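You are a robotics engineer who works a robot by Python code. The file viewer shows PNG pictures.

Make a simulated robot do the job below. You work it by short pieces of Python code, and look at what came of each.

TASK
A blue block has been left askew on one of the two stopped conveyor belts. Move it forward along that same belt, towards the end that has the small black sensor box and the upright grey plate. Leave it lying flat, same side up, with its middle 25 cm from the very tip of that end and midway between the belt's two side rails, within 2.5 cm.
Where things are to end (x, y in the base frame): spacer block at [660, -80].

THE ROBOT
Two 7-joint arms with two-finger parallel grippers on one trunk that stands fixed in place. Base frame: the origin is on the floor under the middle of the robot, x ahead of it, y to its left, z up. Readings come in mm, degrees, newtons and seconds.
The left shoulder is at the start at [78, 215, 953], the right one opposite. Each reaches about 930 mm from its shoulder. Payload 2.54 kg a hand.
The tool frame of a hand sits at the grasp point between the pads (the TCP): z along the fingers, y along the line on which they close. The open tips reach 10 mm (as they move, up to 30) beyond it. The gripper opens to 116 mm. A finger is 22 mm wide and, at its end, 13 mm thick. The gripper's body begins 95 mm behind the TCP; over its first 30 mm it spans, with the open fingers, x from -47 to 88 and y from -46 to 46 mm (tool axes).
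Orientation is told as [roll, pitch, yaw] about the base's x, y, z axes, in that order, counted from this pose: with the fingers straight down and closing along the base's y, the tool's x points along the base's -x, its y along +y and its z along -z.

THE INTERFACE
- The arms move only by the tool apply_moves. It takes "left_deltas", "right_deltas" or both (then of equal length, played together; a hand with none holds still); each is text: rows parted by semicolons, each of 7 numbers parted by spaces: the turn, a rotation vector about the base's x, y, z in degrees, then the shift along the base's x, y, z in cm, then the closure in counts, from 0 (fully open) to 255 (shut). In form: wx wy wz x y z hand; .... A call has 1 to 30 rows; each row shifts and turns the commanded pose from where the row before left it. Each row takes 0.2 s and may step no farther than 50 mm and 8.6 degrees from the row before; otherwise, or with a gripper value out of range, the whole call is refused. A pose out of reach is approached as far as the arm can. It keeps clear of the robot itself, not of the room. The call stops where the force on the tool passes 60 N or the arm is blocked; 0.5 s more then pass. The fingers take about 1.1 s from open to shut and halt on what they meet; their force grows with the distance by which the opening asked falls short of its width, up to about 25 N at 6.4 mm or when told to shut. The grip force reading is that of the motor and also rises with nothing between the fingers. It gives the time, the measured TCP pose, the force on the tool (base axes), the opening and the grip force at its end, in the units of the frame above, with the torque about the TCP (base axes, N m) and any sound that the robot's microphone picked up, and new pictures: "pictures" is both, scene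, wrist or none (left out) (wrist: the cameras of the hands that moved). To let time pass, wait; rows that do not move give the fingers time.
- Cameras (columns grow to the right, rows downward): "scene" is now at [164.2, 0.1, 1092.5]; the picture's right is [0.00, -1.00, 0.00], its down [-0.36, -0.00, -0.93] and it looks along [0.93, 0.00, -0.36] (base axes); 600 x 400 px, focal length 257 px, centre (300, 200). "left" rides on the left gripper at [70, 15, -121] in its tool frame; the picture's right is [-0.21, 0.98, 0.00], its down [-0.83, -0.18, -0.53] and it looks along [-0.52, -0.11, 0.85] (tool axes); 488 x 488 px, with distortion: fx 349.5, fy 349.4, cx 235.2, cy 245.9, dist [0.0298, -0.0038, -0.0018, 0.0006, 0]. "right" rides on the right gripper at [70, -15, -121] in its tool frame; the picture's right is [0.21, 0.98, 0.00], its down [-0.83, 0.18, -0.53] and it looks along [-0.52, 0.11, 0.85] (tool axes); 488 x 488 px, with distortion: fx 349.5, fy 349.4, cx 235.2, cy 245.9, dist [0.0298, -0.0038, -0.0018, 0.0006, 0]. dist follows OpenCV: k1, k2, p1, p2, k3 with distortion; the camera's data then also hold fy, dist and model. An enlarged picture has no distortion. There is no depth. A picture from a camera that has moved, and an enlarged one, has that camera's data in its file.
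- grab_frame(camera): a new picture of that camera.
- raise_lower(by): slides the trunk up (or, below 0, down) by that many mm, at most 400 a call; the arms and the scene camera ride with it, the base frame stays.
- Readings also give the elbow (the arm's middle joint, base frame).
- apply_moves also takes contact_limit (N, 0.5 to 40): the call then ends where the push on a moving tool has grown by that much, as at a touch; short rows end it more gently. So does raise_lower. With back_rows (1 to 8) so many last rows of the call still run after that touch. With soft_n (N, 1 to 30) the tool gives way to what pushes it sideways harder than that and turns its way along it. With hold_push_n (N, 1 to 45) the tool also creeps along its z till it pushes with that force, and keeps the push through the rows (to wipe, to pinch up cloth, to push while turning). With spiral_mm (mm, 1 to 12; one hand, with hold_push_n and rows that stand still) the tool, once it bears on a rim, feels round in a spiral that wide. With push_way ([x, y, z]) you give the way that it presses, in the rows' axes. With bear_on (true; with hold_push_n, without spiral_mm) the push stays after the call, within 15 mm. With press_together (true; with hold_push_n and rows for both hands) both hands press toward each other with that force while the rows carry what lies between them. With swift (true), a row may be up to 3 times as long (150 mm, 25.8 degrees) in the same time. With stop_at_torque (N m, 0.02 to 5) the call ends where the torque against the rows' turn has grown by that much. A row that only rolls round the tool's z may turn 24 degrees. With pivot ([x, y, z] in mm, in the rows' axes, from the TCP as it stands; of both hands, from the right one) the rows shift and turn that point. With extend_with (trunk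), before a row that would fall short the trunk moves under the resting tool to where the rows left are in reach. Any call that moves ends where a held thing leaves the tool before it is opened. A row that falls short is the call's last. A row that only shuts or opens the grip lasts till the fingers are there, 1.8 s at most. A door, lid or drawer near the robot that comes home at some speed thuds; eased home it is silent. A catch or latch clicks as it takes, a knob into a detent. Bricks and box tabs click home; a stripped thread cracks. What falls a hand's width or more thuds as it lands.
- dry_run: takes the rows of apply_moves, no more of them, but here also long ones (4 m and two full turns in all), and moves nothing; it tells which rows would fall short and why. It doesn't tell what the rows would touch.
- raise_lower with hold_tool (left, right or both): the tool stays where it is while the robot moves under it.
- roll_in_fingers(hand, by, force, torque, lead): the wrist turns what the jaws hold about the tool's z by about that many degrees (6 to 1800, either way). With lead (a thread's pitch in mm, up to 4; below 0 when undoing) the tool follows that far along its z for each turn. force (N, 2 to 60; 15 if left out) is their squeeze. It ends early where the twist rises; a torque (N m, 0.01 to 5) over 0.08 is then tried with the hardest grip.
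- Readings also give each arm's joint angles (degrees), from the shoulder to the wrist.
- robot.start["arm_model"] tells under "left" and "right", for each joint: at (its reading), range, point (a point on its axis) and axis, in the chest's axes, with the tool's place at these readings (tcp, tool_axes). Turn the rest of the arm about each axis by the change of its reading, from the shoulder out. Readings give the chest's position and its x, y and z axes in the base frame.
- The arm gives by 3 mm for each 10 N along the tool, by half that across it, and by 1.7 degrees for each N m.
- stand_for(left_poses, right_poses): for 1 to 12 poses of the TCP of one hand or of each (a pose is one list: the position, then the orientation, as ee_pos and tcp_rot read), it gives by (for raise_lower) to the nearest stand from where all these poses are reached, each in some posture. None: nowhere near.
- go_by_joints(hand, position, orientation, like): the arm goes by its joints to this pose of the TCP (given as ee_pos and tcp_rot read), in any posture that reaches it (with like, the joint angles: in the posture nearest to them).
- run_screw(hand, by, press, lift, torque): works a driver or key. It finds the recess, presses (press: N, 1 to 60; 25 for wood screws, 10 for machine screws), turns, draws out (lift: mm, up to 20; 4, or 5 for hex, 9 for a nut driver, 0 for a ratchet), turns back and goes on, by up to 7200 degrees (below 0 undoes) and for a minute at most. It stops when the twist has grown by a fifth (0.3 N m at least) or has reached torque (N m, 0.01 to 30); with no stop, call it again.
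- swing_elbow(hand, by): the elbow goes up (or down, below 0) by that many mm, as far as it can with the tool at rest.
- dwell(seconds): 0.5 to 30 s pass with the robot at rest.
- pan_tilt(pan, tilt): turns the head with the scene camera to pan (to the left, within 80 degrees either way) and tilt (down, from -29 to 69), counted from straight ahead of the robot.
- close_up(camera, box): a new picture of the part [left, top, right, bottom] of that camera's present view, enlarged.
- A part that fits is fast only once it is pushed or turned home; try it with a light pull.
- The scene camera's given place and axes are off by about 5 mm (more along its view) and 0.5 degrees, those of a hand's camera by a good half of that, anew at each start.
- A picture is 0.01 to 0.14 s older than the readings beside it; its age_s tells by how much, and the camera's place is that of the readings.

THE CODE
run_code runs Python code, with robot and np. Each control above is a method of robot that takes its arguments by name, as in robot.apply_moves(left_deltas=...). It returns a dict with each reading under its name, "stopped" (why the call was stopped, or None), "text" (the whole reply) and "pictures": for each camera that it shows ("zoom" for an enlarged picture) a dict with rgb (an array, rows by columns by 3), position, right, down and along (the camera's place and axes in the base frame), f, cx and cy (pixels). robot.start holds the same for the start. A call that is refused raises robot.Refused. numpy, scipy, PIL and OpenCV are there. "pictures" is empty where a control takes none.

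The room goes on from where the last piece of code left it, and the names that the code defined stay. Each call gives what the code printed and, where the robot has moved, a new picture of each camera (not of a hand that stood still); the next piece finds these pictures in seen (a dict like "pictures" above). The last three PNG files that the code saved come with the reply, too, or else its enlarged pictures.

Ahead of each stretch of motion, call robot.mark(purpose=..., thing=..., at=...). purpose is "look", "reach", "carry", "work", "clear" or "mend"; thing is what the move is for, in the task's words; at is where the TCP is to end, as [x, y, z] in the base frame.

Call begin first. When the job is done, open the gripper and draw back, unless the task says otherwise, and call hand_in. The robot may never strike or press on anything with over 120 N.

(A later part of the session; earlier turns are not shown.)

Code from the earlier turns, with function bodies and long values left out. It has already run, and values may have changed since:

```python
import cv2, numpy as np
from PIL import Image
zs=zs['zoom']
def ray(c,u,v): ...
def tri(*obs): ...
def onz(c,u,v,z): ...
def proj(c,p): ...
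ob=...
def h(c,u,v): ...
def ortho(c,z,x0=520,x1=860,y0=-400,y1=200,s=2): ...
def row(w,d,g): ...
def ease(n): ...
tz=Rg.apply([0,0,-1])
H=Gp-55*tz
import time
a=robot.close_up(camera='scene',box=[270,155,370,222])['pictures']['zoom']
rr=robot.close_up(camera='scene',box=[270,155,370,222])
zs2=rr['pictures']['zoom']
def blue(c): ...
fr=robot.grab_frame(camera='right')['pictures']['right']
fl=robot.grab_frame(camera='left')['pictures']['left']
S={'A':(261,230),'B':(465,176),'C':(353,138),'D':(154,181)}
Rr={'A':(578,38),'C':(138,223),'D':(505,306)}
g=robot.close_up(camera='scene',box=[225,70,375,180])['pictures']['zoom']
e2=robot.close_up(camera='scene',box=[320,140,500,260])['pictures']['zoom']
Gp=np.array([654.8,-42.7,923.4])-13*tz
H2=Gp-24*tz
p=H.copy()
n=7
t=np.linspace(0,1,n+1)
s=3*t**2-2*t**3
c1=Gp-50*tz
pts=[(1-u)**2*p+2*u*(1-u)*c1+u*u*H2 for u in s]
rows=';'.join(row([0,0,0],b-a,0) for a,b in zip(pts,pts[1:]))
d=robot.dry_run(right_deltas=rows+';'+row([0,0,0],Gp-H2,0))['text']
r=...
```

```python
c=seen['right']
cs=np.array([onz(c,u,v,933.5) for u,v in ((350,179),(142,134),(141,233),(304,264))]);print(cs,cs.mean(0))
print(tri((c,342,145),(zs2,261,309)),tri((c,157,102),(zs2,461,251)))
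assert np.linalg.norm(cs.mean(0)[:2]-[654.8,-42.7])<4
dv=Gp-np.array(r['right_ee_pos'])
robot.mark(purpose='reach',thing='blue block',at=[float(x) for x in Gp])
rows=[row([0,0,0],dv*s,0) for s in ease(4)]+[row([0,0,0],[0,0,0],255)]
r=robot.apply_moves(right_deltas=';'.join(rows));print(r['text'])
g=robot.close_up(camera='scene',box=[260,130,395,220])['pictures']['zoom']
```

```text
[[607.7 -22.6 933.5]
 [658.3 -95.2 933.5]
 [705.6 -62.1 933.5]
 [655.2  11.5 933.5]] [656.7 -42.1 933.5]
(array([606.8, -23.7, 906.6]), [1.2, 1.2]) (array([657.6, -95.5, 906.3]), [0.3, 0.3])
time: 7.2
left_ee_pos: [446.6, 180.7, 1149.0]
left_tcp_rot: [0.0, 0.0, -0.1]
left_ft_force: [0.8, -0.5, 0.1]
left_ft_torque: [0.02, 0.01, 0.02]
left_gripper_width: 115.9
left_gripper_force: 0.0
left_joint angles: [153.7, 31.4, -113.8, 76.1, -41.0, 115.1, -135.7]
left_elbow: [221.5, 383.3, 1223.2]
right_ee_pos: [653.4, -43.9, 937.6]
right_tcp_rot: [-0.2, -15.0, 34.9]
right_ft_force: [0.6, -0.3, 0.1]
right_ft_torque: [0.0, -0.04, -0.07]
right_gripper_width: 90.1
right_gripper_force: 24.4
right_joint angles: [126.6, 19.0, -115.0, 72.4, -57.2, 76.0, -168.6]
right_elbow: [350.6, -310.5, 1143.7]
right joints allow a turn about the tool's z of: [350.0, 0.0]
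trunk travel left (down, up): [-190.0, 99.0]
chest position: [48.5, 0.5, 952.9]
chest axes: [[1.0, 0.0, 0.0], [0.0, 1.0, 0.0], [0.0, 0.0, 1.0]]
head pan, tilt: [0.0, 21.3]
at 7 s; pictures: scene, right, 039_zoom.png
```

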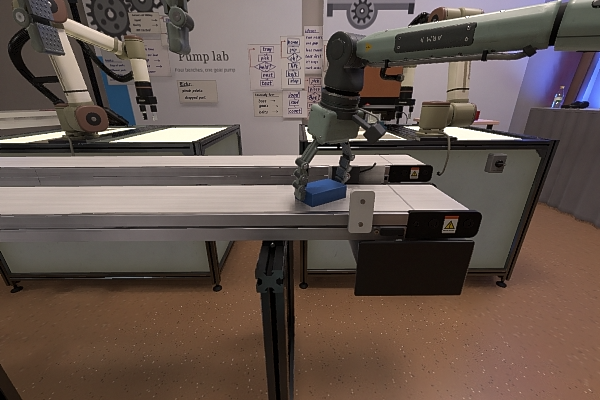

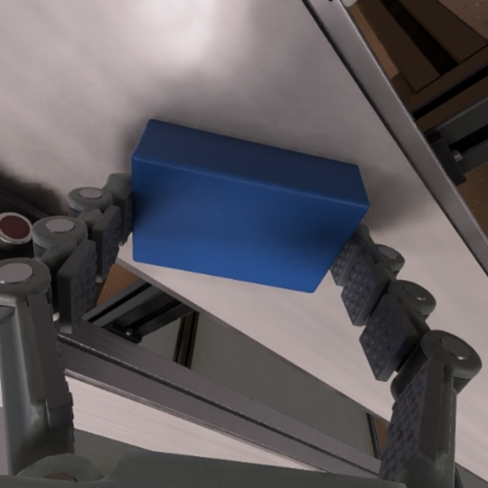

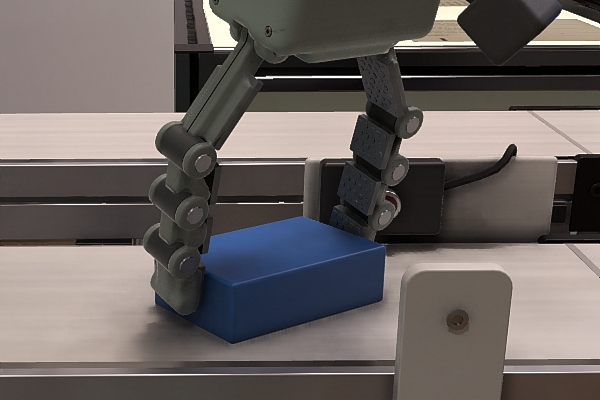

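```python
p=np.array(r['right_ee_pos']);E=np.array([659.7,-79.5,p[2]])
n=9;t=np.linspace(0,1,n+1)
u=np.clip((t-.1)/.8,0,1);s=3*u**2-2*u**3
z=16*np.sin(np.pi*t)+4*t
pts=[p+(E-p)*a+[0,0,b] for a,b in zip(s,z)]
rows=';'.join(row([0,0,-35*ds],b-a,255) for a,b,ds in zip(pts,pts[1:],np.diff(s)))
d=robot.dry_run(right_deltas=rows)['text'];print(d)
assert 'every row' in d
robot.mark(purpose='carry',thing='blue block',at=[float(x) for x in E])
r=robot.apply_moves(right_deltas=rows)
def show(r): print(r['stopped'],{k:v for k,v in r.items() if k.startswith('right_')})
show(r)
if not r['stopped'] and r['right_gripper_width']>80:
    dz=E[2]-1.5-r['right_ee_pos'][2]
    r=robot.apply_moves(right_deltas=';'.join([row([0,0,0],[0,0,dz/3],255)]*3),contact_limit=4);print(r['text'])
g=robot.close_up(camera='scene',box=[280,130,415,220])['pictures']['zoom']
```

```text
every row is in reach
None {'right_ee_pos': [658.3, -79.3, 940.6], 'right_tcp_rot': [0.2, -15.1, 0.0], 'right_ft_force': [-0.5, 0.3, -1.2], 'right_ft_torque': [0.0, 0.01, -0.04], 'right_gripper_width': 90.1, 'right_gripper_force': 25.7, 'right_joint angles': [132.4, 17.0, -124.0, 73.8, -56.9, 75.4, -135.5], 'right_elbow': [336.0, -301.1, 1172.6]}
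time: 10.2
left_ee_pos: [446.6, 180.7, 1149.1]
left_tcp_rot: [0.0, 0.0, -0.1]
left_ft_force: [0.4, 0.7, -0.2]
left_ft_torque: [-0.02, -0.01, -0.03]
left_gripper_width: 115.9
left_gripper_force: 0.0
left_joint angles: [153.7, 31.3, -113.8, 76.0, -41.0, 115.2, -135.7]
left_elbow: [220.9, 377.9, 1224.2]
right_ee_pos: [656.9, -81.8, 938.2]
right_tcp_rot: [0.1, -15.1, 0.0]
right_ft_force: [-0.6, 0.1, 1.2]
right_ft_torque: [-0.08, 0.09, -0.02]
right_gripper_width: 90.1
right_gripper_force: 25.1
right_joint angles: [132.2, 17.2, -124.1, 74.0, -57.1, 75.2, -135.4]
right_elbow: [338.0, -304.1, 1172.4]
right joints allow a turn about the tool's z of: [320.0, -40.0]
trunk travel left (down, up): [-190.0, 99.0]
chest position: [48.5, 0.5, 952.4]
chest axes: [[1.0, 0.0, 0.0], [0.0, 1.0, 0.0], [0.0, 0.0, 1.0]]
head pan, tilt: [0.0, 21.3]
at 10 s; pictures: scene, right, 044_zoom.png
```

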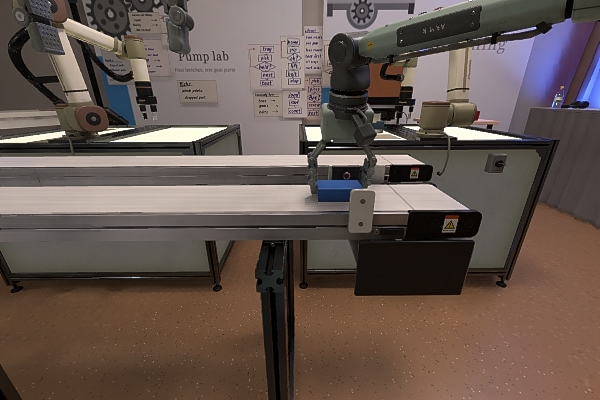

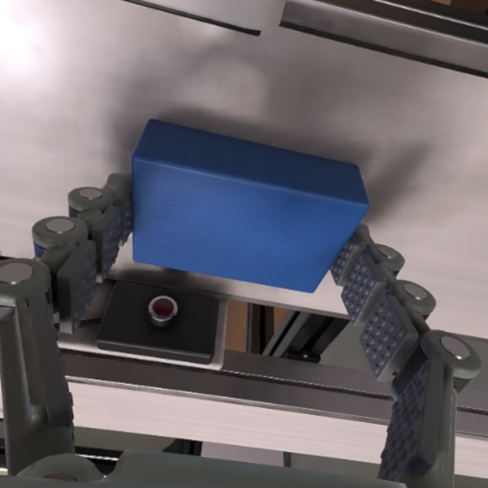

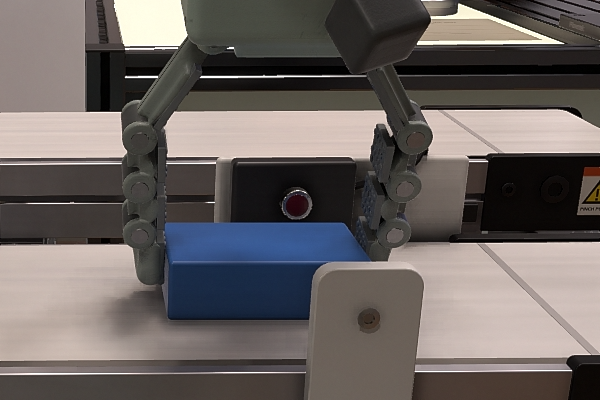

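```python
p=np.array(r['right_ee_pos']);F=np.array([570,-120,1080.]);c1=p+[-22,0,95]
t=np.linspace(0,1,9);s=3*t**2-2*t**3
pts=[(1-u)**2*p+2*u*(1-u)*c1+u*u*F for u in s]
rows=';'.join([row([0,0,0],[0,0,0],0)]+[row([0,0,0],b-a,0) for a,b in zip(pts,pts[1:])])
d=robot.dry_run(right_deltas=rows)['text'];print(d)
assert 'every row' in d
robot.mark(purpose='clear',thing='blue block',at=[float(x) for x in F])
r=robot.apply_moves(right_deltas=rows);print(r['text'])
g=robot.close_up(camera='scene',box=[295,155,395,222])['pictures']['zoom']
```

```text
every row is in reach
time: 13.0
left_ee_pos: [446.6, 180.7, 1149.0]
left_tcp_rot: [0.0, 0.0, -0.1]
left_ft_force: [0.4, 0.2, 1.6]
left_ft_torque: [0.01, -0.03, 0.0]
left_gripper_width: 115.9
left_gripper_force: 0.0
left_joint angles: [153.7, 31.3, -113.8, 75.9, -41.0, 115.2, -135.7]
left_elbow: [220.9, 377.9, 1224.2]
right_ee_pos: [569.4, -119.5, 1078.0]
right_tcp_rot: [0.1, -15.3, 0.0]
right_ft_force: [-0.9, 0.2, 0.8]
right_ft_torque: [0.0, 0.01, -0.01]
right_gripper_width: 116.1
right_gripper_force: 0.0
right_joint angles: [147.6, 23.9, -120.0, 77.4, -50.9, 90.2, -136.8]
right_elbow: [261.1, -338.9, 1223.9]
right joints allow a turn about the tool's z of: [320.0, -40.0]
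trunk travel left (down, up): [-190.0, 99.0]
chest position: [47.5, -0.3, 952.7]
chest axes: [[1.0, 0.0, 0.0001], [0.0, 1.0, -0.0001], [-0.0001, 0.0001, 1.0]]
head pan, tilt: [0.0, 21.3]
at 13 s; pictures: scene, right, 048_zoom.png
```

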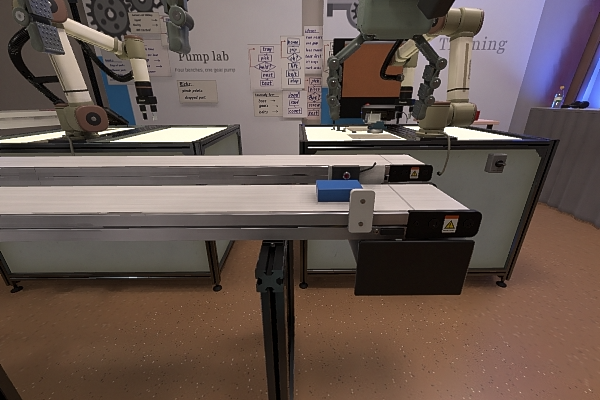

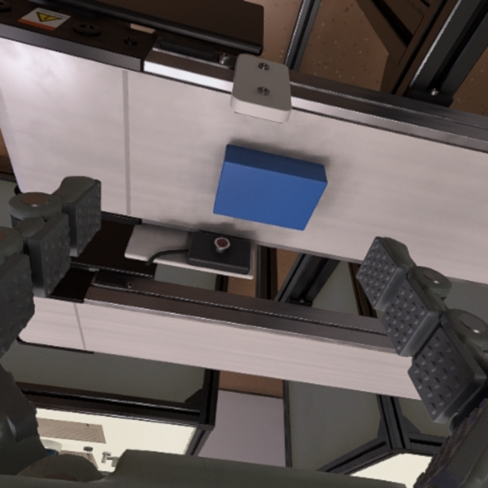

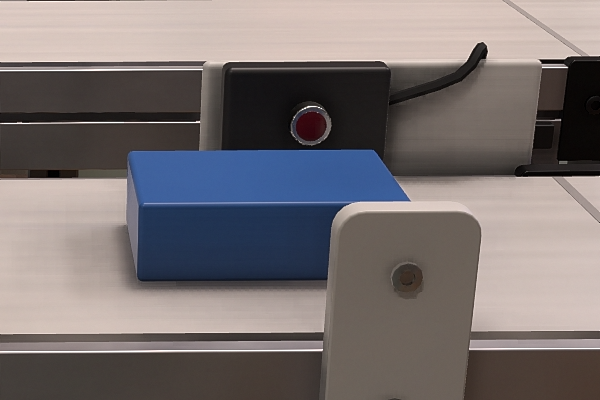

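```python
c=robot.grab_frame(camera='right')['pictures']['right']
cs=np.array([onz(c,u,v,933.5) for u,v in ((327,182),(224,160),(213,212),(303,231))]);print(cs,cs.mean(0))
cs2=np.array([onz(g,u,v,933) for u,v in ((139,204),(411,202),(374,150),(127,151))]);print(cs2,cs2.mean(0))
Image.fromarray(ortho(c,906.5)).save('fin.png')
```

```text
[[ 632.9  -35.1  933.5]
 [ 632.7 -123.5  933.5]
 [ 690.6 -123.1  933.5]
 [ 692.6  -34.3  933.5]] [662.2 -79.  933.5]
[[ 629.5  -34.1  933. ]
 [ 631.6 -121.7  933. ]
 [ 689.1 -121.7  933. ]
 [ 687.8  -33.6  933. ]] [659.5 -77.8 933. ]
at 13 s; pictures: fin.png
```

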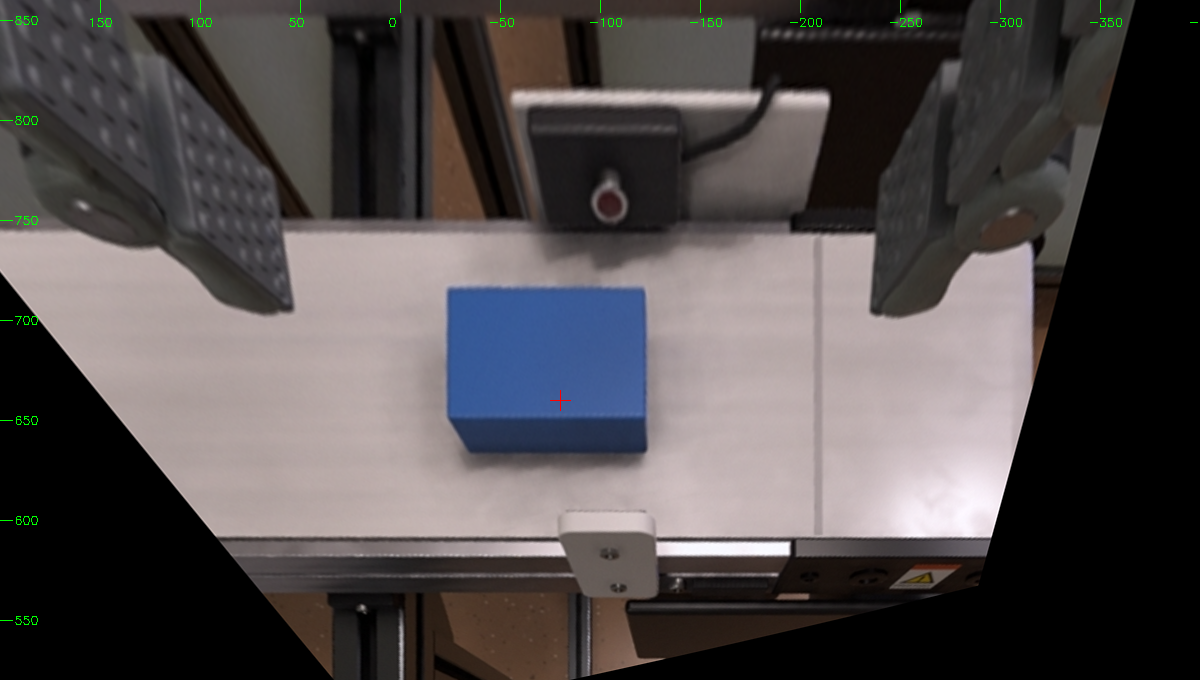

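Request:
hand_in()

```text
Handed in.
```

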